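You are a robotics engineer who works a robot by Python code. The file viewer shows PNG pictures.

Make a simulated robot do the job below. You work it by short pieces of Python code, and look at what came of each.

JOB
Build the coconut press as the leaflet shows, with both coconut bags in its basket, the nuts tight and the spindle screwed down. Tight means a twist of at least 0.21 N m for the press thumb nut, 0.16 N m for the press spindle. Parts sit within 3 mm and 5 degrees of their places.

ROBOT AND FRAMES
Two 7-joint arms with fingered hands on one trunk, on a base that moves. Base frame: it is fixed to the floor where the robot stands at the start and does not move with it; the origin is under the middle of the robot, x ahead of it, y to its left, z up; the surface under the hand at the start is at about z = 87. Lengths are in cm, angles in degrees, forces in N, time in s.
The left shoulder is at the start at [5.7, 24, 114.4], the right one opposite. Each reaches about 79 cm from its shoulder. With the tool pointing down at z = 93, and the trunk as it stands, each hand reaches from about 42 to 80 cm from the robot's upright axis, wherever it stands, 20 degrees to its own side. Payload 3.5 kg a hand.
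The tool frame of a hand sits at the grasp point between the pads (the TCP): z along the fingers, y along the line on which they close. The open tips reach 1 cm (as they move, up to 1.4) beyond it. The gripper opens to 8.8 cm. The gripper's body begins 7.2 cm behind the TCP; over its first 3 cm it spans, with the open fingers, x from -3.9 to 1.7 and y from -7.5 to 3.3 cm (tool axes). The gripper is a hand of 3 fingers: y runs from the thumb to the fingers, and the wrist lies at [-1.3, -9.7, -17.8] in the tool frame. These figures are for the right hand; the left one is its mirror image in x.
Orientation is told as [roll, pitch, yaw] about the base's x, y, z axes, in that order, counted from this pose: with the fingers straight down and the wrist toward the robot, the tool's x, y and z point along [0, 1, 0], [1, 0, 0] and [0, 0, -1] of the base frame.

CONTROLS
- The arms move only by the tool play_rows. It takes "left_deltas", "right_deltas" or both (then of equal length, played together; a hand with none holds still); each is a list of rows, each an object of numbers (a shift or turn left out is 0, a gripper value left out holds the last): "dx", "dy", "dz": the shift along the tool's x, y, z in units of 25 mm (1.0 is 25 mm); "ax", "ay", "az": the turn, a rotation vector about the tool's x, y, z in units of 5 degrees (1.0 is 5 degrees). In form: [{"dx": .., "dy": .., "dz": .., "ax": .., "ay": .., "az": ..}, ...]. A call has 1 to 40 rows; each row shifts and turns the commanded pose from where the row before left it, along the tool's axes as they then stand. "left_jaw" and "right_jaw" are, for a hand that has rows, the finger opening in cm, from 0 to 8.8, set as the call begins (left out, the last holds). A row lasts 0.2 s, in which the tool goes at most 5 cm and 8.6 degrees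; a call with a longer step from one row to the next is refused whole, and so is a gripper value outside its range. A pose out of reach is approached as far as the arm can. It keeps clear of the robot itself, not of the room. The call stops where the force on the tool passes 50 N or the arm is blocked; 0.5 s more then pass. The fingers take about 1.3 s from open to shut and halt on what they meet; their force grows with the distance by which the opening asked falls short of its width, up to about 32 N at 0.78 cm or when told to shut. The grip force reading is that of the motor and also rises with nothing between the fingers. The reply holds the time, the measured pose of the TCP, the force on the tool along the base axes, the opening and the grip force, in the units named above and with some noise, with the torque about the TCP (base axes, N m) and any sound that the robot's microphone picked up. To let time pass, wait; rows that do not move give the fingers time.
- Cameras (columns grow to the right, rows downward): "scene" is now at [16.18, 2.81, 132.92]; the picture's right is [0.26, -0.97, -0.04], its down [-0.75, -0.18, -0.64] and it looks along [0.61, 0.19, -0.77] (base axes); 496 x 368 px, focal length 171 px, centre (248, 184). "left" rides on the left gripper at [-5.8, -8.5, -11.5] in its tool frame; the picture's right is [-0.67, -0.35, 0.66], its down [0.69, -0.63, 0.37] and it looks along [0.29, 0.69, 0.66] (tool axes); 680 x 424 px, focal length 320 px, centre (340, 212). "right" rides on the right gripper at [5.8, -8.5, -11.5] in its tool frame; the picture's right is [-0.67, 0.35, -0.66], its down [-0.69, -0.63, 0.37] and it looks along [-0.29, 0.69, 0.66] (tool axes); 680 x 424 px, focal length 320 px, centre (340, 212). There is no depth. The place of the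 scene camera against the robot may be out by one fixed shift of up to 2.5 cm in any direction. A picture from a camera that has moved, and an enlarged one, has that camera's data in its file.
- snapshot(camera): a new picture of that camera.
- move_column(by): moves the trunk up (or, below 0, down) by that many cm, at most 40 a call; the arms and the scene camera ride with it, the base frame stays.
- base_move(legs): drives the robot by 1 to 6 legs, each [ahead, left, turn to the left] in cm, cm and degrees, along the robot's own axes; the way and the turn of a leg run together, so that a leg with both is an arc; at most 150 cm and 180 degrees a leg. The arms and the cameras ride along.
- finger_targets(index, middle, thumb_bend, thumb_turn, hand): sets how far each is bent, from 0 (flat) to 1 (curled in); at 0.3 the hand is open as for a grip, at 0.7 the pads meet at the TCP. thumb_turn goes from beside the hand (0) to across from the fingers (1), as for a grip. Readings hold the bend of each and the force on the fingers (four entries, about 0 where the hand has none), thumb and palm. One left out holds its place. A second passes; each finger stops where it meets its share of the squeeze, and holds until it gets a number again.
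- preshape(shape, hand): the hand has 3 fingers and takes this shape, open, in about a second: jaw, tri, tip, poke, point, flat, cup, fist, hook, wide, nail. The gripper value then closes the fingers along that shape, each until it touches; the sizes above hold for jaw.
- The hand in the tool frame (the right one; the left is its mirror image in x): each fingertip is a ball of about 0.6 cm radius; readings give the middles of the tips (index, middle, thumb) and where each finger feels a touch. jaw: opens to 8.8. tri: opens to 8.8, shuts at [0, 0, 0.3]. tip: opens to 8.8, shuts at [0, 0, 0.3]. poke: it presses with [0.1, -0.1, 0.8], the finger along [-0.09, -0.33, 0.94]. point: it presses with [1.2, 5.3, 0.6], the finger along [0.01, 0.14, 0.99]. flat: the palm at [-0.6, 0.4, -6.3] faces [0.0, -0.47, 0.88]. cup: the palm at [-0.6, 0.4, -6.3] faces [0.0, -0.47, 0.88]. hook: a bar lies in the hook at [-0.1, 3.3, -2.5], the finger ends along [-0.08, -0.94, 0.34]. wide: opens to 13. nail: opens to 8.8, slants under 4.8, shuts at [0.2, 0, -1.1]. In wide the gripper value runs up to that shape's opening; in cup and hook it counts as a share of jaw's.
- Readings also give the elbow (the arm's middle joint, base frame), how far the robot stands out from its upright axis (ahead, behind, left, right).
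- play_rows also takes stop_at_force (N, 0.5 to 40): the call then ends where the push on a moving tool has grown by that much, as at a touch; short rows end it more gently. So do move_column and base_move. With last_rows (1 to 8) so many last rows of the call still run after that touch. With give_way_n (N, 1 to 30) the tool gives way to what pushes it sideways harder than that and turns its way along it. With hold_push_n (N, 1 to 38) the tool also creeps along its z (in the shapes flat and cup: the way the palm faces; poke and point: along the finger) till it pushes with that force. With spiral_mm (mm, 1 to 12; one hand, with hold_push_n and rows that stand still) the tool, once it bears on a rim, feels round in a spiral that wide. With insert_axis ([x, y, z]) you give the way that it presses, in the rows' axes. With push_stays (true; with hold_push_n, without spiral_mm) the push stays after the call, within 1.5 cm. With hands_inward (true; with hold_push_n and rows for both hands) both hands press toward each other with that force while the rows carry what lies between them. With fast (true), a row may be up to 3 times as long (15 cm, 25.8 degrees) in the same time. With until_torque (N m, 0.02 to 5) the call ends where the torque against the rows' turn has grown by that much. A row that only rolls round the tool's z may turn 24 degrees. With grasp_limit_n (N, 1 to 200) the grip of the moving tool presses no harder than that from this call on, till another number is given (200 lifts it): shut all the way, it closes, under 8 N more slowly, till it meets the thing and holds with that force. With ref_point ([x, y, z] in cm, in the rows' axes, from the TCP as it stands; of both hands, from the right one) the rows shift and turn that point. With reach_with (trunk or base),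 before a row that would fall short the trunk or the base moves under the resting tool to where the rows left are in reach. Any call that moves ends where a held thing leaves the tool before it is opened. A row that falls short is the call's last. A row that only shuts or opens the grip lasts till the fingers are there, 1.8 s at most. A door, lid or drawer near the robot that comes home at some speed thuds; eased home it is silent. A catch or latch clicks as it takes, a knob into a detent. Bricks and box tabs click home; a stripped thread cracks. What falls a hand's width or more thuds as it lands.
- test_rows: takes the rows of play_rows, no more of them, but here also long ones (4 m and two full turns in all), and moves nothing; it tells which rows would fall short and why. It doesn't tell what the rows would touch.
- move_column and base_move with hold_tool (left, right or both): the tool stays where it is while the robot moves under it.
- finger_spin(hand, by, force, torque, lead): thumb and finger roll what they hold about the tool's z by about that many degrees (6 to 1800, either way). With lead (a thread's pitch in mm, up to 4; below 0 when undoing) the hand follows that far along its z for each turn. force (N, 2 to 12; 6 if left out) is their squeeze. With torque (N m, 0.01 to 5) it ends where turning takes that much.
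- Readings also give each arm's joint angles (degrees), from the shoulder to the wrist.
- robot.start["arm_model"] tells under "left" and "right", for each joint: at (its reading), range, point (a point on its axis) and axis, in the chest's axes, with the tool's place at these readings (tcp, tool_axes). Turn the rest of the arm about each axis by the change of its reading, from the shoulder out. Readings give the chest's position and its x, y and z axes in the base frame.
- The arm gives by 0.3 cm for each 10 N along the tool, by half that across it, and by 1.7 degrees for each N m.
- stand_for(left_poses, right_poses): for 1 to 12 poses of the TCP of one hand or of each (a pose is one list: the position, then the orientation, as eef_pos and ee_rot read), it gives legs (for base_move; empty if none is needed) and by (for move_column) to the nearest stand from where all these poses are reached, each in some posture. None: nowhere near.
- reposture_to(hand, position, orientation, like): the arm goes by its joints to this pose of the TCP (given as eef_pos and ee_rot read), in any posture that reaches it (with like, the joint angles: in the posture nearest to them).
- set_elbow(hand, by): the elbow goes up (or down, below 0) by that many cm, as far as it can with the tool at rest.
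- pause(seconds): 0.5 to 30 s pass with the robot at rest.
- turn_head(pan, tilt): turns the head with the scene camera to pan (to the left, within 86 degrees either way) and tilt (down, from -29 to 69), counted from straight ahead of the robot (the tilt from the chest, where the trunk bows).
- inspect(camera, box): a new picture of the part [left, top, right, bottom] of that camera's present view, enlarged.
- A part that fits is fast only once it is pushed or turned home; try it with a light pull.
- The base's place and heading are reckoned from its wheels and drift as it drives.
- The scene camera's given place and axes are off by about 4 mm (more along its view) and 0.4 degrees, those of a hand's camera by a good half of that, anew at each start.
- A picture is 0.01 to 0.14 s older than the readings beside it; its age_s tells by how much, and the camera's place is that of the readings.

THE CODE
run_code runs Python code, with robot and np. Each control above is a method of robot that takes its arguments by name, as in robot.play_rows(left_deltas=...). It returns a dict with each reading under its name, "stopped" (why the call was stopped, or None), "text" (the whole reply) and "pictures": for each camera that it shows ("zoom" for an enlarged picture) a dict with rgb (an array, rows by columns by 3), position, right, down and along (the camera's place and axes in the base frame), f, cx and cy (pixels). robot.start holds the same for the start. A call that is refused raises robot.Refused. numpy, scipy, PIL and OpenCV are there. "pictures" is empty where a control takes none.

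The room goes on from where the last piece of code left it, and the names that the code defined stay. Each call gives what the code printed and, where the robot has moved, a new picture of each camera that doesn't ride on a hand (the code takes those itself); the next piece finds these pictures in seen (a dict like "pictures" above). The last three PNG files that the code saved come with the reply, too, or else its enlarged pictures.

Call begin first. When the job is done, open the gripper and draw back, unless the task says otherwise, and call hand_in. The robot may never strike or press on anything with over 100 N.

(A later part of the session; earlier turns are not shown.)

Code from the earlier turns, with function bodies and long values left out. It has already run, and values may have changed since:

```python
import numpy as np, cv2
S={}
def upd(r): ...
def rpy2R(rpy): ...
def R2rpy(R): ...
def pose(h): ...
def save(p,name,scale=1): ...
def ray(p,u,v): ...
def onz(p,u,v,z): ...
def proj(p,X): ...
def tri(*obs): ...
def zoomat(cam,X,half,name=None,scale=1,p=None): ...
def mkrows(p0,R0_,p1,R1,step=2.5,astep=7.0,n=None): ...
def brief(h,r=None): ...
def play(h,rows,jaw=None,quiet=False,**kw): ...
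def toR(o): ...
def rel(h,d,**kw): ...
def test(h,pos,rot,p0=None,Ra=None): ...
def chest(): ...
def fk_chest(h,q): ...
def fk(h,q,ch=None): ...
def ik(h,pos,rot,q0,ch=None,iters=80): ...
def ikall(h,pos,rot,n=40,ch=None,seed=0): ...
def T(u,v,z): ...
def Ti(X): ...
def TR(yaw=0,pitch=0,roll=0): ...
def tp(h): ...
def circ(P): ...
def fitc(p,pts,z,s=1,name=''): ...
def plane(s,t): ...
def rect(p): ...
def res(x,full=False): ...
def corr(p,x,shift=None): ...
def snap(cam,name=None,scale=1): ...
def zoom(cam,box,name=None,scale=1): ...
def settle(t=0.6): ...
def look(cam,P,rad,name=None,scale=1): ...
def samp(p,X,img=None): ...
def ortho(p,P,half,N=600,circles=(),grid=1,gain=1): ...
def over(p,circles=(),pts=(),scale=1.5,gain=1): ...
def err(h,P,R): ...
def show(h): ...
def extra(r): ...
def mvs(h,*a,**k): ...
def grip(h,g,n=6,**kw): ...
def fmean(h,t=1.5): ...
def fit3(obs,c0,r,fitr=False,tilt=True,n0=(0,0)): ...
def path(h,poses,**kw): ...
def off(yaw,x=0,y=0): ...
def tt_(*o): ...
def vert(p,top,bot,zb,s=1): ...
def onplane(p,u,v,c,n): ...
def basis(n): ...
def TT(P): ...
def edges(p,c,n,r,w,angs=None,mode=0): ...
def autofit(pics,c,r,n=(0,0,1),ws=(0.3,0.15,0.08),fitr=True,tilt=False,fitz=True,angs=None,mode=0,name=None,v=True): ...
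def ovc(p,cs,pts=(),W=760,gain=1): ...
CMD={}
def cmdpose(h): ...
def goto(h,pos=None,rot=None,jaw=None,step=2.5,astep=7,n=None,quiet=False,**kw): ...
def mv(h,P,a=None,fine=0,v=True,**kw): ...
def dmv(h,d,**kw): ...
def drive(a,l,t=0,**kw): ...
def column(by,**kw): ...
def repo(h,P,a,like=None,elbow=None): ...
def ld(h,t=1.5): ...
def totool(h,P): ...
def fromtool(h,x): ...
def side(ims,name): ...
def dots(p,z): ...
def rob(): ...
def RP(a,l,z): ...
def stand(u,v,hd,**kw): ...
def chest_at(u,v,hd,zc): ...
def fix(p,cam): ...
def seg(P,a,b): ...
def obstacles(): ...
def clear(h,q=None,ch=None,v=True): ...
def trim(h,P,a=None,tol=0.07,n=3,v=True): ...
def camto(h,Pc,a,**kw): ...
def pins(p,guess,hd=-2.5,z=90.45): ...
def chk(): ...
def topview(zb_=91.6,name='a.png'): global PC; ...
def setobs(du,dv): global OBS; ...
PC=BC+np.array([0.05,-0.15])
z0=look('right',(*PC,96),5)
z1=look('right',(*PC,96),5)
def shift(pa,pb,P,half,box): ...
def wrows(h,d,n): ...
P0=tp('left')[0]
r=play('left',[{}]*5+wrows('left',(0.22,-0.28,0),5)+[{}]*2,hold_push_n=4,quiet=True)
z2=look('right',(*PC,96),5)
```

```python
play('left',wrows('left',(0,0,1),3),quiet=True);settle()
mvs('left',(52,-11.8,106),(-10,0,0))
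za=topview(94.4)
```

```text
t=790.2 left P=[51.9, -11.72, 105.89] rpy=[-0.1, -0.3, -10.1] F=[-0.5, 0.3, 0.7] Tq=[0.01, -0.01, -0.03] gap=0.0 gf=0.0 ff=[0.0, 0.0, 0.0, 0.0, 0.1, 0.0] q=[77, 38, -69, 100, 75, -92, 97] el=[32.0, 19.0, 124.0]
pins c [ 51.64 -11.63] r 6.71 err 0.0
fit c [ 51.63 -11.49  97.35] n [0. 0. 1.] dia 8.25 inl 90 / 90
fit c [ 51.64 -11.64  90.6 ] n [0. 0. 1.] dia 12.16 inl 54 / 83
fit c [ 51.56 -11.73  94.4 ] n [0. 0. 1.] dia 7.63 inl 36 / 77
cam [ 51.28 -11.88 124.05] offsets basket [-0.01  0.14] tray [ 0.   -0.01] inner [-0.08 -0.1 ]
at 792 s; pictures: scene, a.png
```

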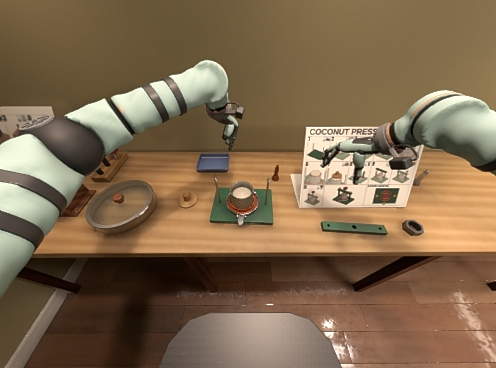

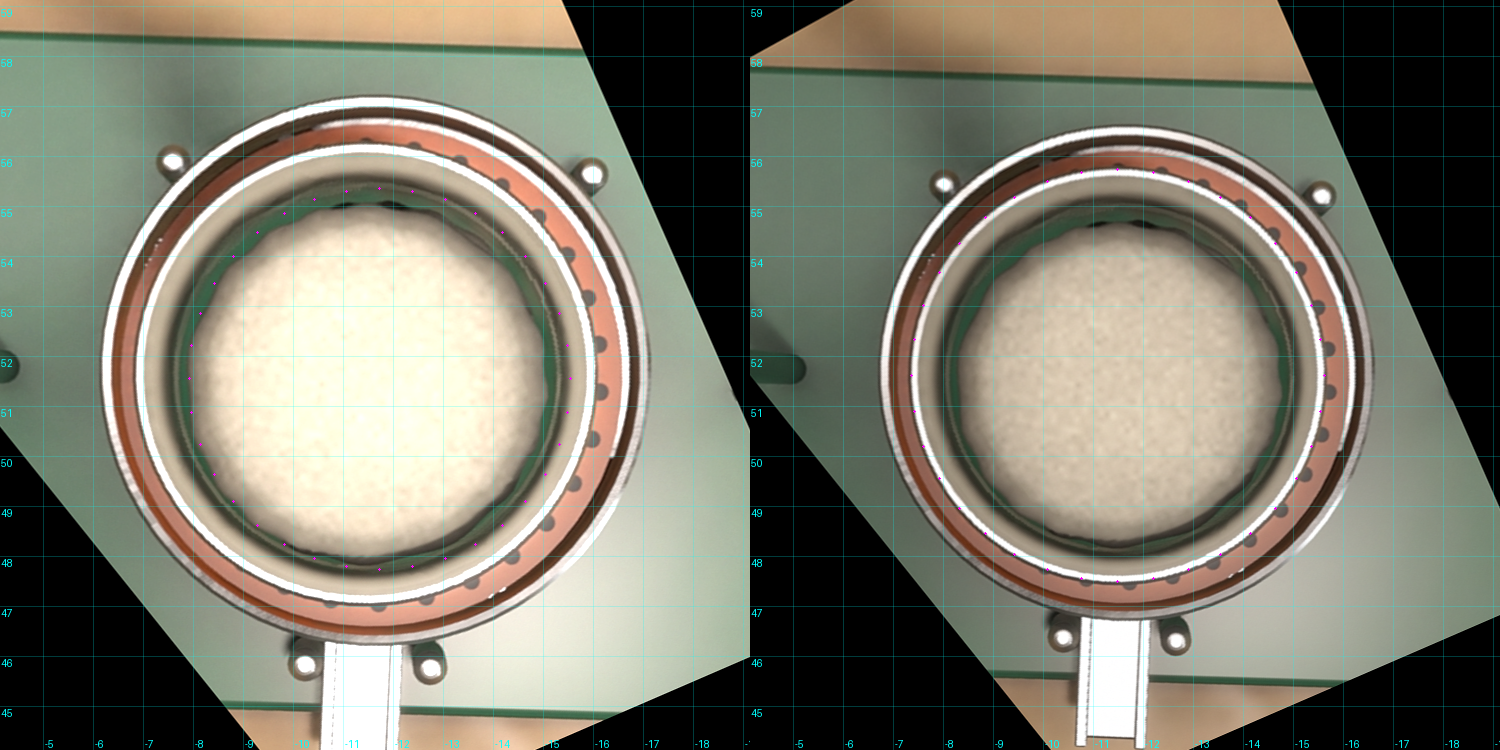

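```python
mvs('left',(54,16,108),(-10,0,0))
upd(robot.preshape(shape='tri',hand='left'));settle()
za=look('left',(55,9.5,89),5.5,'a.png',1.5);zb=look('scene',(55,9.5,89),5.5,'b.png',2)
```

```text
t=795.5 left P=[54.23, 16.04, 107.89] rpy=[-0.1, -0.2, -10.3] F=[0.5, 0.1, 1.0] Tq=[-0.01, -0.03, 0.02] gap=0.0 gf=0.0 ff=[0.0, 0.0, 0.0, 0.0, 0.0, 0.0] q=[58, 74, -51, 101, 87, -69, 52] el=[20.0, 34.0, 125.0]
at 797 s; pictures: scene, a.png, b.png
```

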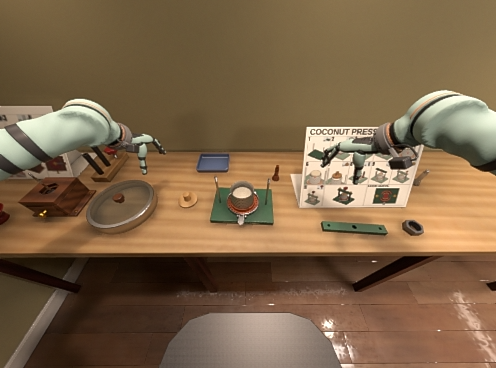

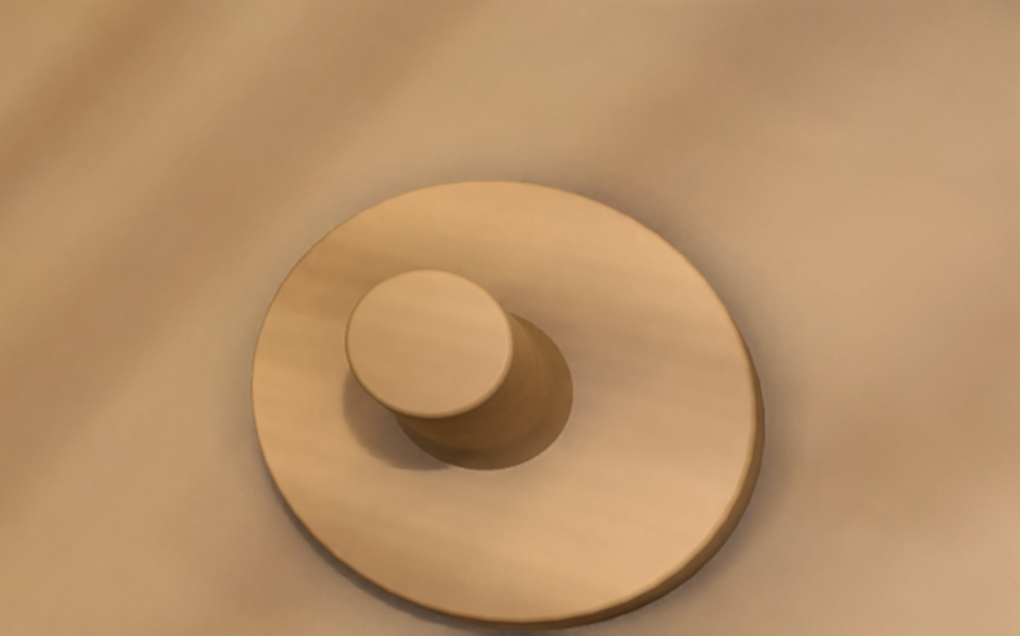

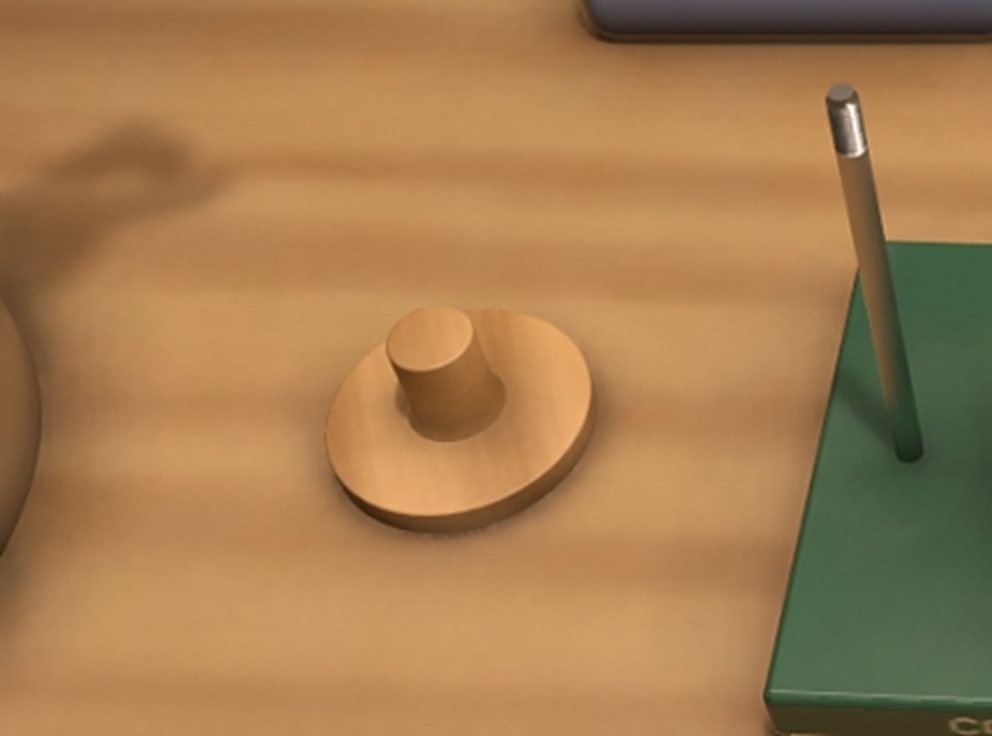

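```python
cd,_,rd=fit3([(za,1.5,[(252,380),(310,247),(490,180),(660,238),(757,410),(690,555),(530,621),(340,560)]),(zb,2,[(326,435),(350,375),(500,309),(570,338),(592,390),(530,478),(420,516),(350,492)])],(55,9.5,88),3.8,fitr=True,tilt=False)
cs,_,rs=fit3([(za,1.5,[(346,342),(425,269),(513,345),(432,417)]),(zb,2,[(386,347),(438,306),(474,332),(422,372)])],(55,9.5,90.5),1.2,fitr=True,tilt=False)
grip('left',4.2,n=3)
C=(cd[:2]+cs[:2])/2;yw=-20
mvs('left',(*C,95),yw);clear('left')
trim('left',(*C,93.5),yw,tol=0.1,n=2)
mv('left',(*C,cs[2]-0.55),yw,step=0.3,stop_at_force=3)
grip('left',0,grasp_limit_n=12,n=6)
ld('left',0.5)
dmv('left',(0,0,2.5),step=0.4)
ld('left',1)
za=look('left',(*C,91),5.5);zb=look('scene',(*C,91),6)
cd2,nd2,rd2=autofit([za,zb],cd+np.array([0,0,2.5]),rd,tilt=True,ws=(0.4,0.2,0.1),name='a.png')
```

```text
c [54.21 10.59 87.86] n [0. 0. 1.] tilt 0.0 dia 7.51 maxres 0.141
c [54.22 10.58 91.03] n [0. 0. 1.] tilt 0.0 dia 2.39 maxres 0.035
t=798.8 left P=[54.23, 16.05, 107.89] rpy=[-0.1, -0.4, -10.1] F=[0.7, -0.6, 0.3] Tq=[-0.04, -0.02, -0.03] gap=4.13 gf=0.1 ff=[0.1, 0.0, 0.0, 0.0, 0.0, 0.1] q=[58, 74, -51, 101, 87, -69, 52] el=[20.0, 34.0, 125.0]
   tips [[-0.72, 2.67, 0.29], [0.61, 2.71, 0.31], [-0.03, -2.67, 0.21]]
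t=800.9 left P=[54.35, 10.78, 94.73] rpy=[-0.1, -0.1, -20.0] F=[-0.4, -1.4, 0.4] Tq=[0.0, 0.0, 0.0] gap=4.14 gf=0.0 ff=[0.0, 0.0, 0.0, 0.1, 0.1, 0.0] q=[49, 59, -56, 94, 71, -56, 42] el=[22.0, 31.0, 118.0]
   clear [(11.3, 'hand', 'rods'), (11.9, 'cam', 'rods'), (12.3, 'hand', 'table'), (12.4, 'wrist', 'rods')]
t=803.2 left P=[54.21, 10.68, 93.69] rpy=[-0.1, -0.1, -20.0] F=[-0.3, -0.2, 0.1] Tq=[-0.04, -0.01, 0.0] gap=4.14 gf=0.0 ff=[0.1, 0.0, 0.1, 0.0, 0.0, 0.1] q=[48, 59, -56, 93, 70, -54, 42] el=[22.0, 31.0, 117.0]
t=806.3 left P=[54.17, 10.52, 90.6] rpy=[-0.1, -0.1, -20.0] F=[0.1, -0.3, 0.6] Tq=[0.02, 0.02, -0.03] gap=4.14 gf=0.1 ff=[0.0, 0.0, 0.1, 0.0, 0.0, 0.0] q=[46, 56, -58, 90, 66, -51, 41] el=[22.0, 31.0, 116.0]
t=808.6 left P=[54.17, 10.52, 90.62] rpy=[-0.1, -0.1, -20.0] F=[0.1, -0.4, 0.5] Tq=[-0.06, -0.03, -0.04] gap=1.69 gf=11.9 ff=[5.8, 5.6, 0.0, 0.1, 11.2, 0.0] q=[46, 56, -58, 90, 66, -51, 41] el=[22.0, 31.0, 116.0]
   tips [[-0.73, 1.33, 0.34], [0.75, 1.4, 0.35], [-0.02, -1.7, 0.24]]
meanF [-0.03 -0.02  0.07] Tq [-0.05 -0.02  0.  ] ff [6.0, 5.8, 0.0, 0.0, 11.1, 0.1] touch [[-0.44, 1.01, 0.43], [0.63, 0.94, 0.26], [-0.03, -1.27, 0.2]]
t=811.3 left P=[54.18, 10.33, 93.23] rpy=[-0.1, -0.1, -20.0] F=[0.3, -0.8, -1.2] Tq=[0.0, 0.04, 0.01] gap=1.69 gf=12.2 ff=[5.7, 5.8, 0.0, 0.0, 11.1, 0.0] q=[48, 58, -57, 93, 69, -54, 42] el=[22.0, 31.0, 117.0]
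meanF [-0.02 -0.31 -0.15] Tq [-0.03 -0.02  0.03] ff [5.6, 6.0, 0.1, 0.0, 11.1, 0.0] touch [[-0.57, 1.09, 0.38], [0.6, 1.1, 0.3], [0.01, -1.37, 0.34]]
fit c [53.79 10.66 90.5 ] n [ 0.002 -0.034  0.999] dia 7.41 inl 119 / 166
at 812 s; pictures: scene, a.png
```

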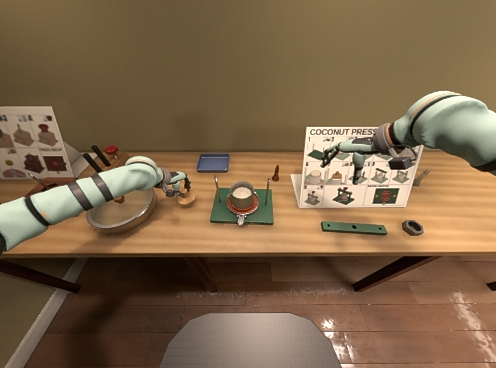

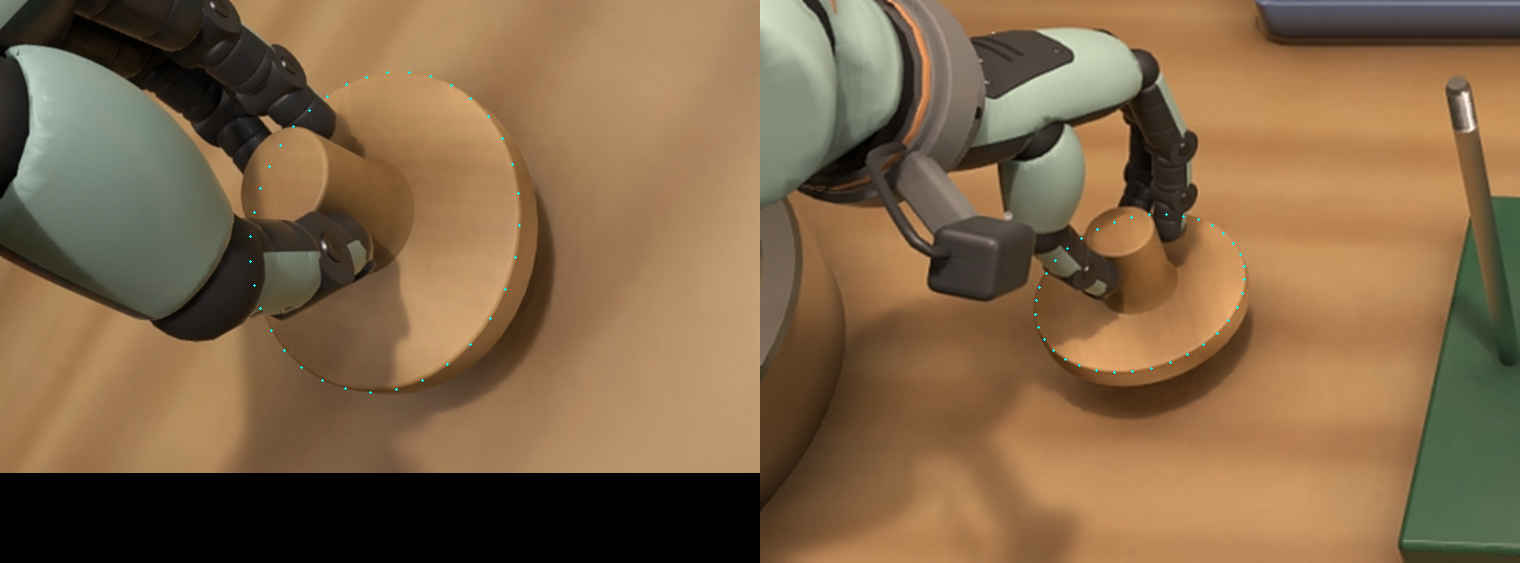

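```python
o_f=totool('left',cd2);print(o_f)
mvs('left',(*C,110),yw)
R=TR(yw);BC=np.array([51.66,-11.56])
Pt=np.r_[BC,98.9]-Ti(R@o_f)
mvs('left',(Pt[0],Pt[1],110),R)
mvs('left',Pt+np.array([0,0,0.5]),R,step=1.5);trim('left',Pt,R,tol=0.1,n=2);clear('left')
za=look('left',(*BC,98),5.5);zb=look('scene',(*BC,98),5.5);zc=look('right',(*BC,98),5.5)
cd2,nd2,rd2=autofit([za,zb,zc],fromtool('left',o_f),3.72,tilt=True,ws=(0.3,0.15,0.08))
cb,nb,rb=autofit([za,zb,zc],(*BC,97.3),4.12,ws=(0.2,0.1))
side([ovc(p,[(cd2,nd2,rd2),(cb,nb,rb)]) for p in (za,zb,zc)],'a.png')
```

```text
[ 0.17150434 -0.4812451   2.73906171]
t=814.7 left P=[54.21, 10.65, 110.02] rpy=[-0.1, -0.1, -20.0] F=[-0.0, 0.2, -1.2] Tq=[0.02, 0.02, -0.03] gap=1.57 gf=12.1 ff=[5.3, 5.9, 0.1, 0.0, 10.9, 0.0] q=[63, 69, -52, 102, 92, -72, 47] el=[23.0, 33.0, 126.0]
t=818.2 left P=[52.01, -12.07, 110.16] rpy=[0.0, -0.1, -20.0] F=[0.2, 0.3, -1.6] Tq=[0.03, -0.01, 0.03] gap=1.67 gf=12.3 ff=[6.1, 6.5, 0.1, 0.0, 11.5, 0.1] q=[79, 40, -64, 101, 81, -89, 83] el=[33.0, 19.0, 125.0]
t=820.3 left P=[51.85, -11.82, 102.35] rpy=[0.0, -0.1, -20.0] F=[-0.8, -0.7, 0.3] Tq=[-0.01, 0.01, 0.02] gap=1.67 gf=11.9 ff=[6.0, 6.6, 0.0, 0.1, 11.4, 0.1] q=[71, 37, -67, 99, 69, -82, 81] el=[32.0, 19.0, 120.0]
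t=822.6 left P=[51.99, -11.83, 101.77] rpy=[0.0, -0.1, -20.0] F=[0.4, -0.7, -1.1] Tq=[-0.04, 0.01, 0.03] gap=1.61 gf=12.2 ff=[5.8, 5.3, 0.0, 0.0, 10.8, 0.0] q=[70, 37, -67, 98, 68, -81, 81] el=[31.0, 19.0, 120.0]
   clear [(7.9, 'hand', 'rods'), (8.9, 'wrist', 'rods'), (13.4, 'cam', 'rods'), (13.7, 'camarm', 'rods')]
fit c [ 51.71 -11.63  98.89] n [-0.    -0.011  1.   ] dia 7.45 inl 155 / 230
fit c [ 51.78 -11.57  97.37] n [0. 0. 1.] dia 8.11 inl 147 / 228
at 823 s; pictures: scene, a.png
```

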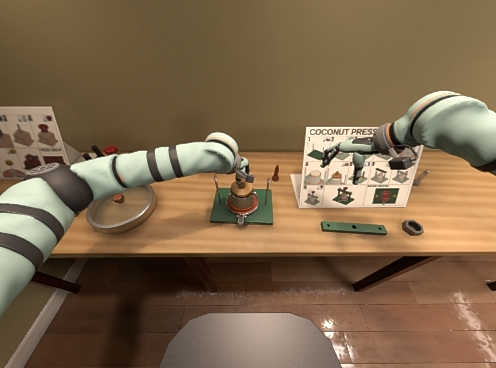

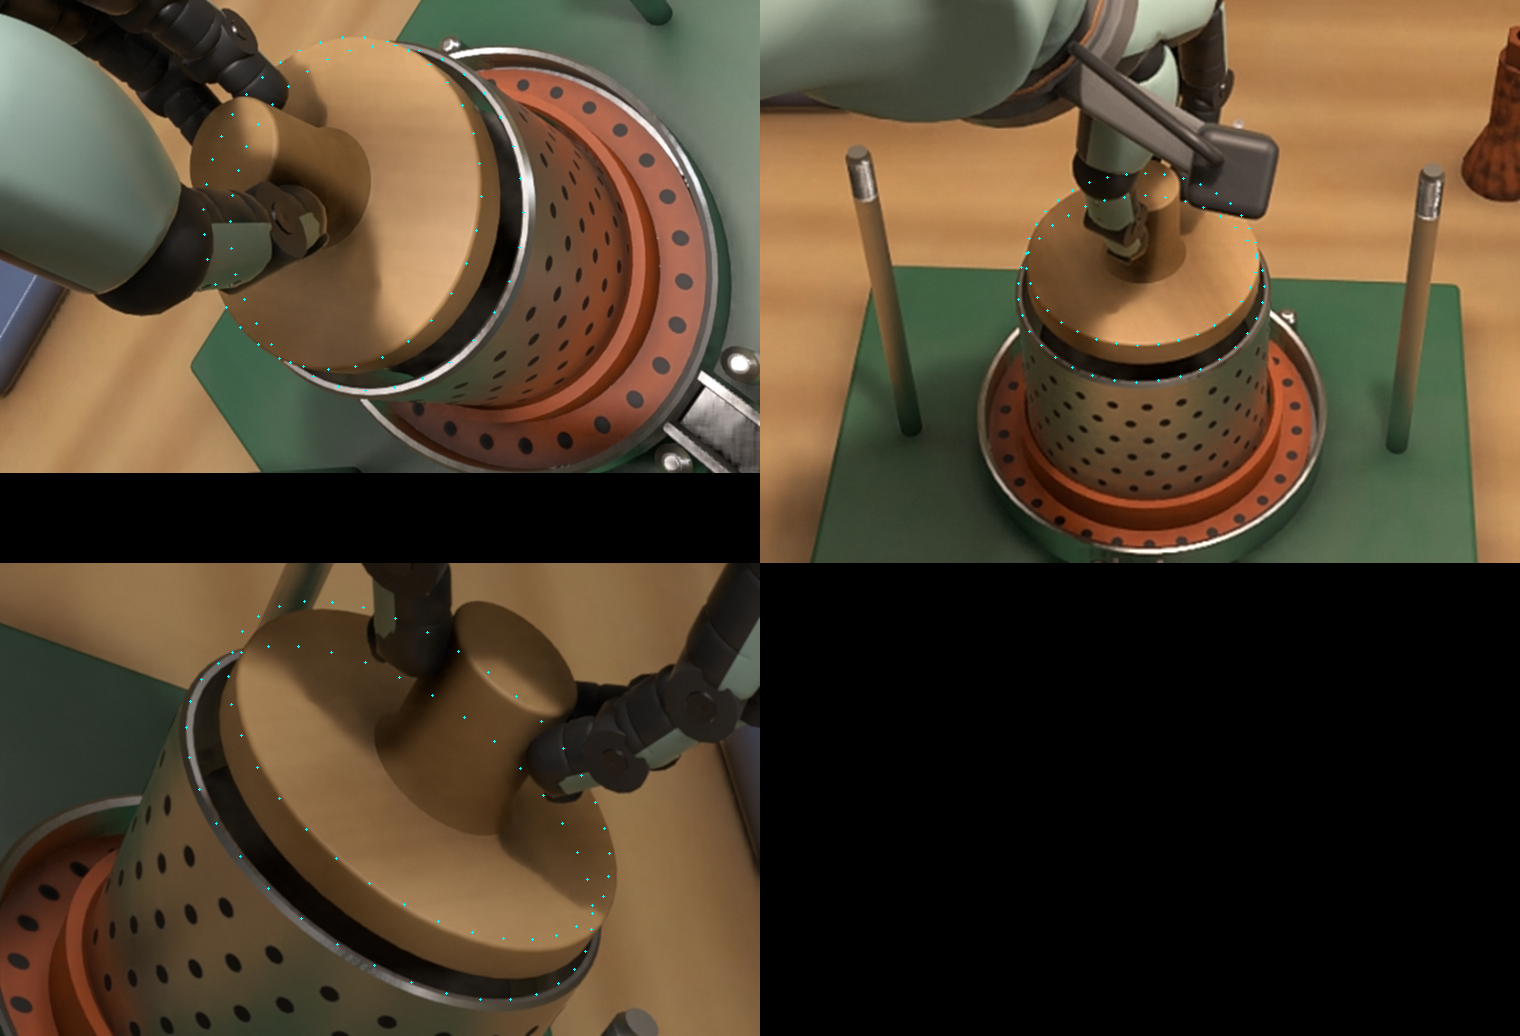

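```python
dmv('left',(0.03,0,-3.2),step=0.15,stop_at_force=3)
ld('left',0.6)
z=tp('left')[0][2];print('disc top',z-2.74)
if z<99.3:
    grip('left',3.6,n=4)
    dmv('left',(0,0,5),step=0.8)
    mvs('left',(54,-10,110),(-10,0,0))
    za=topview(96.15)
    autofit([za],(*PC,96.15),3.72,fitz=False,ws=(0.2,0.1))
    zc=look('right',(*PC,97),6);zb=look('scene',(*PC,97),6)
    autofit([za,zb,zc],(*PC,99.3),1.2,ws=(0.3,0.15,0.08),name='b.png')
```

```text
!! stopped in row 21 (left hand): the force on the tool changed by as much as was asked; the commanded pose now lies on the row's line, as far along as the tool got
t=827.8 left P=[52.27, -11.99, 99.09] rpy=[0.0, -0.1, -20.0] F=[-1.0, 0.2, 0.3] Tq=[0.02, -0.04, -0.02] gap=1.66 gf=12.1 ff=[5.5, 6.6, 0.0, 0.1, 11.7, 0.1] q=[68, 35, -68, 96, 64, -78, 80] el=[31.0, 19.0, 118.0]
meanF [-0.13 -0.04  0.65] Tq [-0.01  0.01 -0.02] ff [5.6, 6.6, 0.1, 0.0, 11.8, 0.0] touch [[-0.61, 0.95, 0.46], [0.66, 1.17, 0.28], [0.07, -1.36, 0.24]]
disc top 96.35000000000001
t=830.4 left P=[52.28, -11.99, 99.06] rpy=[0.0, -0.1, -20.0] F=[0.3, -0.1, -1.2] Tq=[-0.0, -0.01, 0.03] gap=3.51 gf=0.1 ff=[0.1, 0.0, 0.0, 0.0, 0.0, 0.1] q=[68, 35, -68, 96, 64, -78, 80] el=[31.0, 19.0, 118.0]
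   tips [[-0.69, 2.37, 0.31], [0.76, 2.4, 0.36], [0.0, -2.51, 0.23]]
t=832.6 left P=[52.06, -12.02, 103.94] rpy=[0.0, -0.1, -20.0] F=[-0.3, 0.1, -0.6] Tq=[-0.05, 0.04, -0.01] gap=3.51 gf=0.1 ff=[0.0, 0.0, 0.0, 0.1, 0.0, 0.0] q=[72, 37, -66, 99, 72, -84, 82] el=[32.0, 19.0, 121.0]
t=834.2 left P=[53.97, -9.86, 109.96] rpy=[0.0, -0.1, -10.5] F=[-1.3, -0.3, 0.7] Tq=[-0.0, -0.01, 0.0] gap=3.51 gf=0.1 ff=[0.0, 0.0, 0.1, 0.1, 0.0, 0.0] q=[79, 40, -64, 98, 81, -93, 91] el=[32.0, 19.0, 125.0]
pins c [ 51.76 -11.71] r 6.73 err 0.0
fit c [ 51.9  -11.61  97.35] n [0. 0. 1.] dia 8.28 inl 90 / 90
fit c [ 51.79 -11.69  90.6 ] n [0. 0. 1.] dia 12.14 inl 56 / 84
fit c [ 52.02 -11.65  96.15] n [0. 0. 1.] dia 7.49 inl 90 / 90
cam [ 50.98 -11.84 124.08] offsets basket [0.14 0.11] tray [0.03 0.02] inner [0.26 0.07]
fit c [ 52.01 -11.65  96.15] n [0. 0. 1.] dia 7.48 inl 89 / 90
fit c [ 52.01 -11.67  99.32] n [0. 0. 1.] dia 2.36 inl 164 / 233
at 836 s; pictures: scene, a.png, b.png
```

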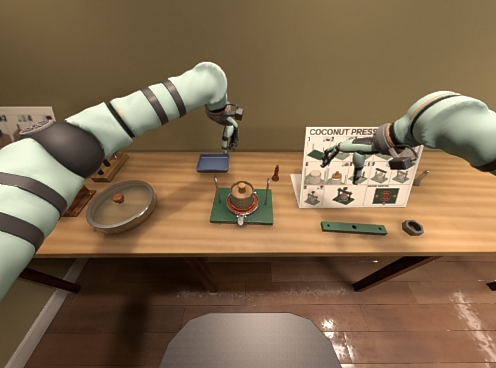

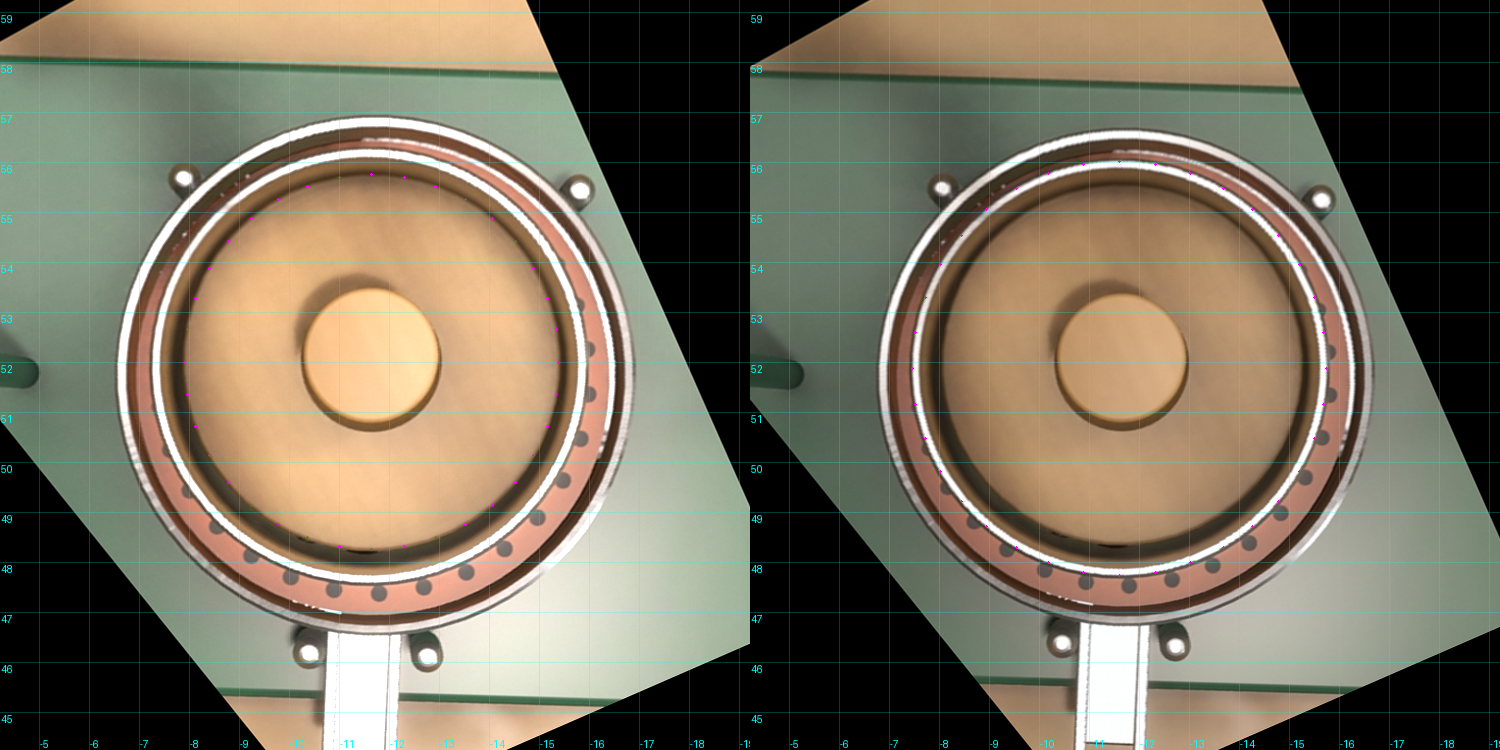

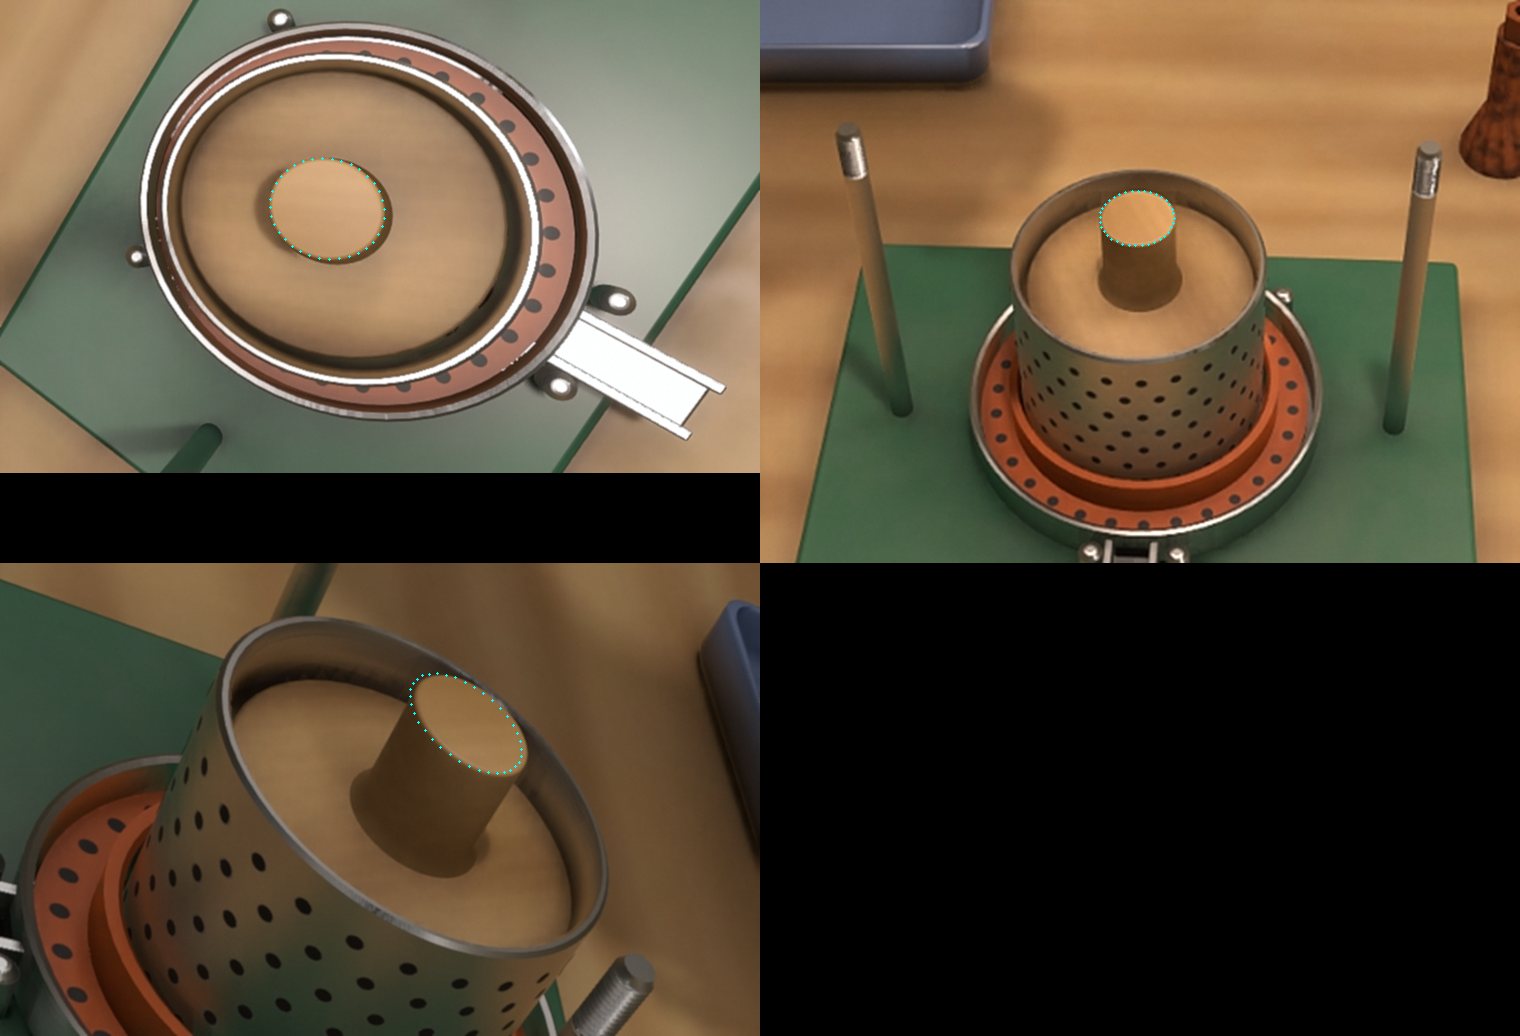

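```python
mvs('left',(53,-11.7,106),(-20,0,0))
P0=tp('left')[0];log=[]
for d in [(-0.05,0,0)]*8+[(0.05,0,0)]*8+[(0,0,-0.1)]*5+[(0,0,0)]*3:
    r=play('left',wrows('left',d,1),quiet=True);a=Ti(S['left_eef_pos'])-P0;settle(0.5);b=Ti(S['left_eef_pos'])-P0
    print(d,a.round(2),b.round(2),S['left_joint angles'],S['chest position'])
```

```text
t=837.5 left P=[52.73, -11.63, 105.89] rpy=[0.3, 0.0, -20.3] F=[-0.2, -0.2, 0.0] Tq=[0.03, -0.01, 0.0] gap=3.51 gf=0.1 ff=[0.0, 0.1, 0.0, 0.0, 0.0, 0.0] q=[74, 38, -64, 98, 75, -85, 80] el=[32.0, 19.0, 122.0]
(-0.05, 0, 0) [ 0. -0.  0.] [ 0.   -0.01  0.  ] [73.8, 37.9, -63.9, 97.9, 75.0, -85.0, 79.4] [4.24, -14.4, 126.14]
(-0.05, 0, 0) [-0.01  0.08  0.1 ] [0.01 0.08 0.1 ] [73.8, 38.1, -63.9, 98.3, 75.1, -85.3, 79.7] [4.24, -14.4, 126.14]
(-0.05, 0, 0) [0.01 0.08 0.1 ] [0.01 0.08 0.09] [73.8, 38.1, -63.9, 98.3, 75.1, -85.3, 79.7] [4.24, -14.4, 126.14]
(-0.05, 0, 0) [0.01 0.1  0.16] [0.03 0.11 0.16] [73.8, 38.1, -63.9, 98.5, 75.1, -85.4, 79.9] [4.24, -14.4, 126.14]
(-0.05, 0, 0) [0.02 0.11 0.16] [0.03 0.11 0.16] [73.8, 38.1, -63.9, 98.5, 75.1, -85.4, 79.9] [4.24, -14.4, 126.14]
(-0.05, 0, 0) [-0.29  0.07  0.08] [-0.29  0.08  0.08] [73.9, 38.1, -64.0, 98.8, 75.1, -85.6, 80.2] [4.24, -14.4, 126.14]
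(-0.05, 0, 0) [-0.24  0.07 -0.02] [-0.24  0.07 -0.02] [73.8, 38.2, -64.0, 99.0, 75.1, -85.6, 80.4] [4.24, -14.4, 126.14]
(-0.05, 0, 0) [-0.24  0.07 -0.02] [-0.24  0.07 -0.02] [73.8, 38.2, -64.0, 99.0, 75.1, -85.6, 80.4] [4.24, -14.4, 126.14]
(0.05, 0, 0) [-0.24  0.07 -0.02] [-0.24  0.07 -0.02] [73.8, 38.2, -64.0, 99.0, 75.1, -85.6, 80.4] [4.24, -14.4, 126.14]
(0.05, 0, 0) [-0.21  0.07 -0.07] [-0.26  0.01  0.03] [73.7, 38.1, -64.0, 98.9, 75.0, -85.6, 80.3] [4.24, -14.4, 126.14]
(0.05, 0, 0) [-0.18  0.    0.06] [-0.17  0.01  0.07] [73.8, 38.1, -64.0, 98.6, 75.0, -85.4, 80.1] [4.24, -14.4, 126.14]
(0.05, 0, 0) [-0.18  0.    0.07] [-0.19  0.01  0.07] [73.8, 38.1, -64.0, 98.6, 75.0, -85.4, 80.1] [4.24, -14.4, 126.14]
(0.05, 0, 0) [-0.22  0.09  0.13] [-0.21  0.08  0.13] [73.8, 38.1, -64.0, 98.6, 75.1, -85.5, 80.1] [4.24, -14.4, 126.14]
(0.05, 0, 0) [0.06 0.03 0.1 ] [0.05 0.04 0.11] [73.9, 37.9, -64.0, 98.3, 75.1, -85.4, 79.9] [4.24, -14.4, 126.14]
(0.05, 0, 0) [0.08 0.05 0.05] [0.07 0.04 0.05] [73.8, 37.9, -64.0, 98.2, 75.0, -85.3, 79.8] [4.24, -14.4, 126.14]
(0.05, 0, 0) [0.07 0.04 0.05] [0.07 0.04 0.05] [73.8, 37.9, -64.0, 98.2, 75.0, -85.3, 79.8] [4.24, -14.4, 126.14]
(0, 0, -0.1) [-0.04  0.05 -0.02] [-0.04  0.04 -0.02] [73.8, 37.8, -64.0, 98.1, 74.9, -85.2, 79.8] [4.24, -14.4, 126.14]
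(0, 0, -0.1) [ 0.03  0.01 -0.13] [ 0.03  0.   -0.12] [73.6, 37.8, -64.1, 98.0, 74.7, -85.1, 79.7] [4.24, -14.4, 126.14]
(0, 0, -0.1) [ 0.21 -0.   -0.35] [ 0.22 -0.01 -0.34] [73.6, 37.5, -64.1, 97.8, 74.5, -84.9, 79.6] [4.24, -14.4, 126.14]
(0, 0, -0.1) [ 0.15  0.03 -0.46] [ 0.15  0.03 -0.46] [73.5, 37.7, -64.1, 97.8, 74.4, -84.8, 79.5] [4.24, -14.4, 126.14]
(0, 0, -0.1) [ 0.13 -0.02 -0.49] [ 0.12 -0.03 -0.49] [73.3, 37.7, -64.2, 97.9, 74.3, -84.8, 79.6] [4.24, -14.4, 126.14]
(0, 0, 0) [ 0.12 -0.03 -0.49] [ 0.12 -0.03 -0.49] [73.3, 37.7, -64.2, 97.9, 74.3, -84.8, 79.6] [4.24, -14.4, 126.14]
(0, 0, 0) [ 0.12 -0.03 -0.49] [ 0.12 -0.03 -0.49] [73.3, 37.7, -64.2, 97.9, 74.3, -84.8, 79.6] [4.24, -14.4, 126.14]
(0, 0, 0) [ 0.12 -0.03 -0.49] [ 0.12 -0.03 -0.49] [73.3, 37.7, -64.2, 97.9, 74.3, -84.8, 79.6] [4.24, -14.4, 126.14]
at 860 s; pictures: scene
```

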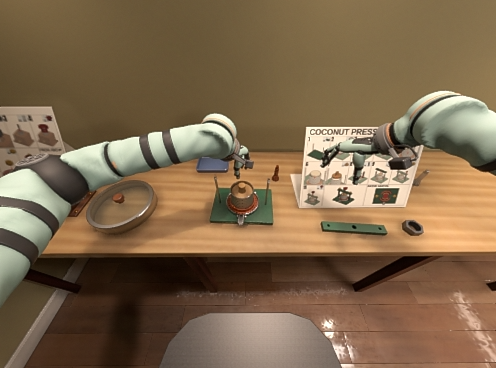

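```python
src17=r'''
def wrows(h,d,n):
    R=pose(h)[1];x=R.T@TT(np.array(d,float))/n/2.5;return [dict(dx=float(x[0]),dy=float(x[1]),dz=float(x[2]))]*n
def step(h,d,n=1,**kw):
    r=play(h,wrows(h,d,n),quiet=True,**kw);extra(r)
    if h in CMD and not r['stopped'] and 'hold_push_n' not in kw and 'give_way_n' not in kw: CMD[h]=(CMD[h][0]+TT(np.array(d,float)),CMD[h][1])
    else: CMD.pop(h,None)
    return r
def fine(h,P,tol=0.07,tolz=0.15,n=10,g=0.55,v=True):
    P=np.array(P,float)
    for i in range(n):
        e=P-Ti(pose(h)[0])
        if np.linalg.norm(e[:2])<tol and abs(e[2])<tolz: break
        step(h,e*(g if np.linalg.norm(e)<0.35 else 0.9));settle(0.5)
    CMD[h]=(T(*P),cmdpose(h)[1])
    if v: print('fine',i,'err',(P-Ti(pose(h)[0])).round(2))
'''
open('/workdir/lib.py','a').write(src17); exec(src17)
CMD.pop('left',None)
grip('left',4.0,n=3)
C=np.array([52.01,-11.66])+off(yw,y=0.15)
mvs('left',(*C,101.5),yw)
fine('left',(*C,101.2))
mv('left',(*C,98.95),yw,step=0.3,stop_at_force=3)
fine('left',(*C,98.95),tol=0.1)
grip('left',0,grasp_limit_n=8,n=6)
P0=tp('left')[0]
step('left',(0,0,0.2));settle()
fine('left',P0+np.array([-0.27,-0.05,0.12]),tol=0.06,tolz=0.1)
ld('left',0.5)
grip('left',3.6,n=4)
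dmv('left',(0,0,5),step=0.8)
mvs('left',(54,-10,110),(-10,0,0))
za=topview(96.15)
```

```text
t=860.6 left P=[52.85, -11.66, 105.4] rpy=[0.3, -0.1, -20.3] F=[-0.3, 0.4, -0.6] Tq=[0.02, -0.02, 0.02] gap=3.86 gf=0.0 ff=[0.0, 0.1, 0.0, 0.0, 0.1, 0.1] q=[73, 38, -64, 98, 74, -85, 80] el=[32.0, 19.0, 122.0]
   tips [[-0.72, 2.43, 0.28], [0.75, 2.56, 0.38], [0.01, -2.55, 0.23]]
t=861.9 left P=[52.23, -11.74, 101.52] rpy=[-0.2, -0.1, -19.8] F=[0.4, -0.6, -0.7] Tq=[-0.0, -0.01, 0.01] gap=3.91 gf=0.0 ff=[0.1, 0.0, 0.0, 0.0, 0.1, 0.0] q=[69, 36, -66, 98, 68, -82, 80] el=[32.0, 19.0, 119.0]
fine 6 err [-0.03 -0.06 -0.02]
t=870.3 left P=[52.15, -11.68, 98.92] rpy=[-0.2, -0.1, -19.8] F=[0.1, -0.1, 0.6] Tq=[-0.02, -0.06, -0.02] gap=3.91 gf=0.0 ff=[0.0, 0.0, 0.1, 0.0, 0.0, 0.0] q=[67, 35, -67, 96, 64, -79, 80] el=[31.0, 19.0, 118.0]
fine 0 err [ 0.   -0.03  0.03]
t=872.5 left P=[52.16, -11.69, 98.93] rpy=[-0.2, -0.1, -19.8] F=[0.3, 0.3, -0.2] Tq=[-0.04, 0.01, -0.04] gap=1.75 gf=6.7 ff=[3.2, 3.4, 0.1, 0.1, 6.1, 0.0] q=[67, 35, -67, 96, 64, -79, 80] el=[31.0, 19.0, 118.0]
   tips [[-0.73, 1.43, 0.39], [0.87, 1.45, 0.45], [0.06, -1.65, 0.32]]
fine 5 err [-0.01 -0.    0.04]
meanF [0.7  0.12 0.94] Tq [0.   0.01 0.03] ff [3.1, 3.7, 0.0, 0.0, 5.9, 0.0] touch [[-0.56, 1.09, 0.41], [0.49, 0.96, 0.43], [0.01, -1.26, 0.35]]
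t=880.4 left P=[51.88, -11.75, 98.99] rpy=[-0.2, -0.1, -19.8] F=[-1.1, -0.0, -0.1] Tq=[0.01, 0.02, 0.04] gap=3.34 gf=0.1 ff=[0.1, 0.0, 0.0, 0.0, 0.0, 0.1] q=[66, 35, -67, 97, 64, -80, 80] el=[31.0, 19.0, 118.0]
   tips [[-0.84, 2.41, 0.46], [0.84, 2.43, 0.39], [-0.02, -2.48, 0.32]]
t=882.7 left P=[51.72, -11.79, 104.06] rpy=[-0.2, -0.1, -19.8] F=[-0.5, 0.3, 0.1] Tq=[-0.01, -0.01, -0.01] gap=3.34 gf=0.0 ff=[0.0, 0.1, 0.0, 0.0, 0.1, 0.0] q=[71, 37, -64, 100, 72, -85, 82] el=[32.0, 19.0, 121.0]
t=884.2 left P=[53.97, -9.87, 109.93] rpy=[-0.3, 0.0, -10.2] F=[0.0, 0.0, 0.2] Tq=[0.01, 0.02, -0.01] gap=3.34 gf=0.0 ff=[0.0, 0.1, 0.0, 0.1, 0.0, 0.0] q=[78, 39, -62, 97, 81, -94, 90] el=[32.0, 19.0, 125.0]
pins c [ 51.81 -11.67] r 6.74 err 0.0
fit c [ 51.83 -11.59  97.35] n [0. 0. 1.] dia 8.29 inl 90 / 90
fit c [ 51.81 -11.7   90.6 ] n [0. 0. 1.] dia 12.22 inl 56 / 86
fit c [ 51.73 -11.64  96.15] n [0. 0. 1.] dia 7.49 inl 71 / 90
cam [ 51.36 -11.79 124.1 ] offsets basket [0.03 0.08] tray [ 0.01 -0.02] inner [-0.08  0.04]
at 886 s; pictures: scene, a.png
```

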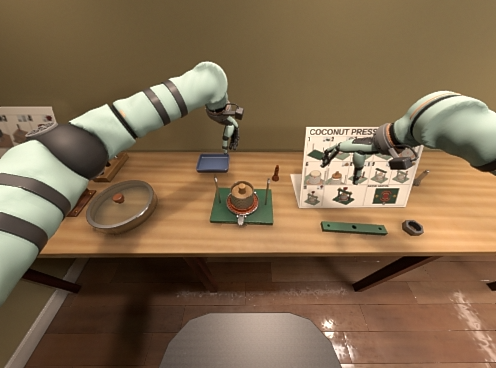

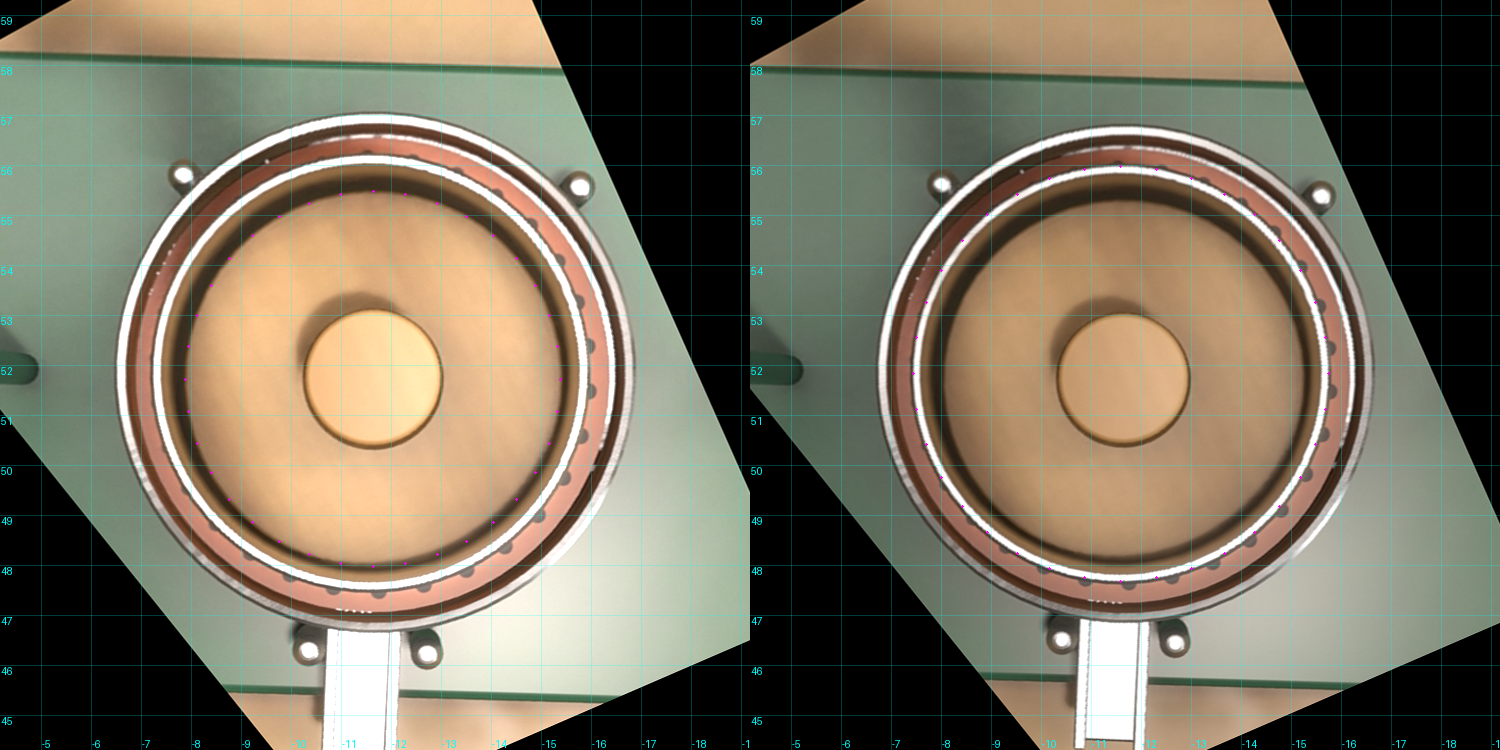

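```python
mvs('left',(52,4,118),(-10,0,0))
mvs('left',RP(50,20,124),(0,0,0))
mvs('right',RP(44,-24,124),(10,0,0))
stand(9,28,0)
upd(robot.turn_head(pan=20,tilt=42))
mvs('left',(68,58,118),(0,0,0));show('left')
pl=snap('left','a.png',1.5);zb=look('scene',(74,54,94),13,'b.png',2)
```

```text
t=888.2 left P=[51.86, 4.08, 117.73] rpy=[-0.1, 0.1, -10.1] F=[0.2, -0.1, -0.3] Tq=[-0.01, 0.01, 0.02] gap=3.35 gf=0.1 ff=[0.0, 0.1, 0.1, 0.0, 0.0, 0.0] q=[76, 64, -53, 108, 96, -94, 78] el=[26.0, 30.0, 129.0]
t=889.8 left P=[49.84, 6.07, 123.96] rpy=[-0.2, -0.1, 0.1] F=[0.6, -0.4, -0.5] Tq=[0.03, -0.01, 0.01] gap=3.35 gf=0.1 ff=[0.0, 0.1, 0.1, 0.1, 0.0, 0.0] q=[86, 69, -54, 110, 106, -104, 91] el=[24.0, 30.0, 134.0]
t=891.7 right P=[44.91, -38.16, 123.92] rpy=[-0.1, 0.2, 10.1] F=[-0.9, -0.4, -0.2] Tq=[0.01, -0.03, 0.01] gap=8.12 gf=0.0 ff=[0.1, 0.0, 0.0, 0.0, 0.1, 0.0] q=[75, 82, -42, 121, 112, -99, 80] el=[20.0, -64.0, 133.0]
robot (array([ 9.21626801, 27.66465984]), -0.1999999999999993) stop None
t=899.5 left P=[67.96, 57.83, 117.85] rpy=[0.4, -0.1, 0.0] F=[-0.3, -0.5, -0.1] Tq=[-0.01, 0.01, -0.02] gap=3.35 gf=0.1 ff=[0.1, 0.1, 0.0, 0.0, 0.0, 0.1] q=[73, 67, -51, 88, 94, -88, 63] el=[34.0, 73.0, 129.0]
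t=899.5 left P=[67.96, 57.83, 117.85] rpy=[0.4, -0.1, 0.0] F=[-0.3, -0.5, -0.1] Tq=[-0.01, 0.01, -0.02] gap=3.35 gf=0.1 ff=[0.1, 0.1, 0.0, 0.0, 0.0, 0.1] q=[73, 67, -51, 88, 94, -88, 63] el=[34.0, 73.0, 129.0]
at 900 s; pictures: scene, a.png, b.png
```

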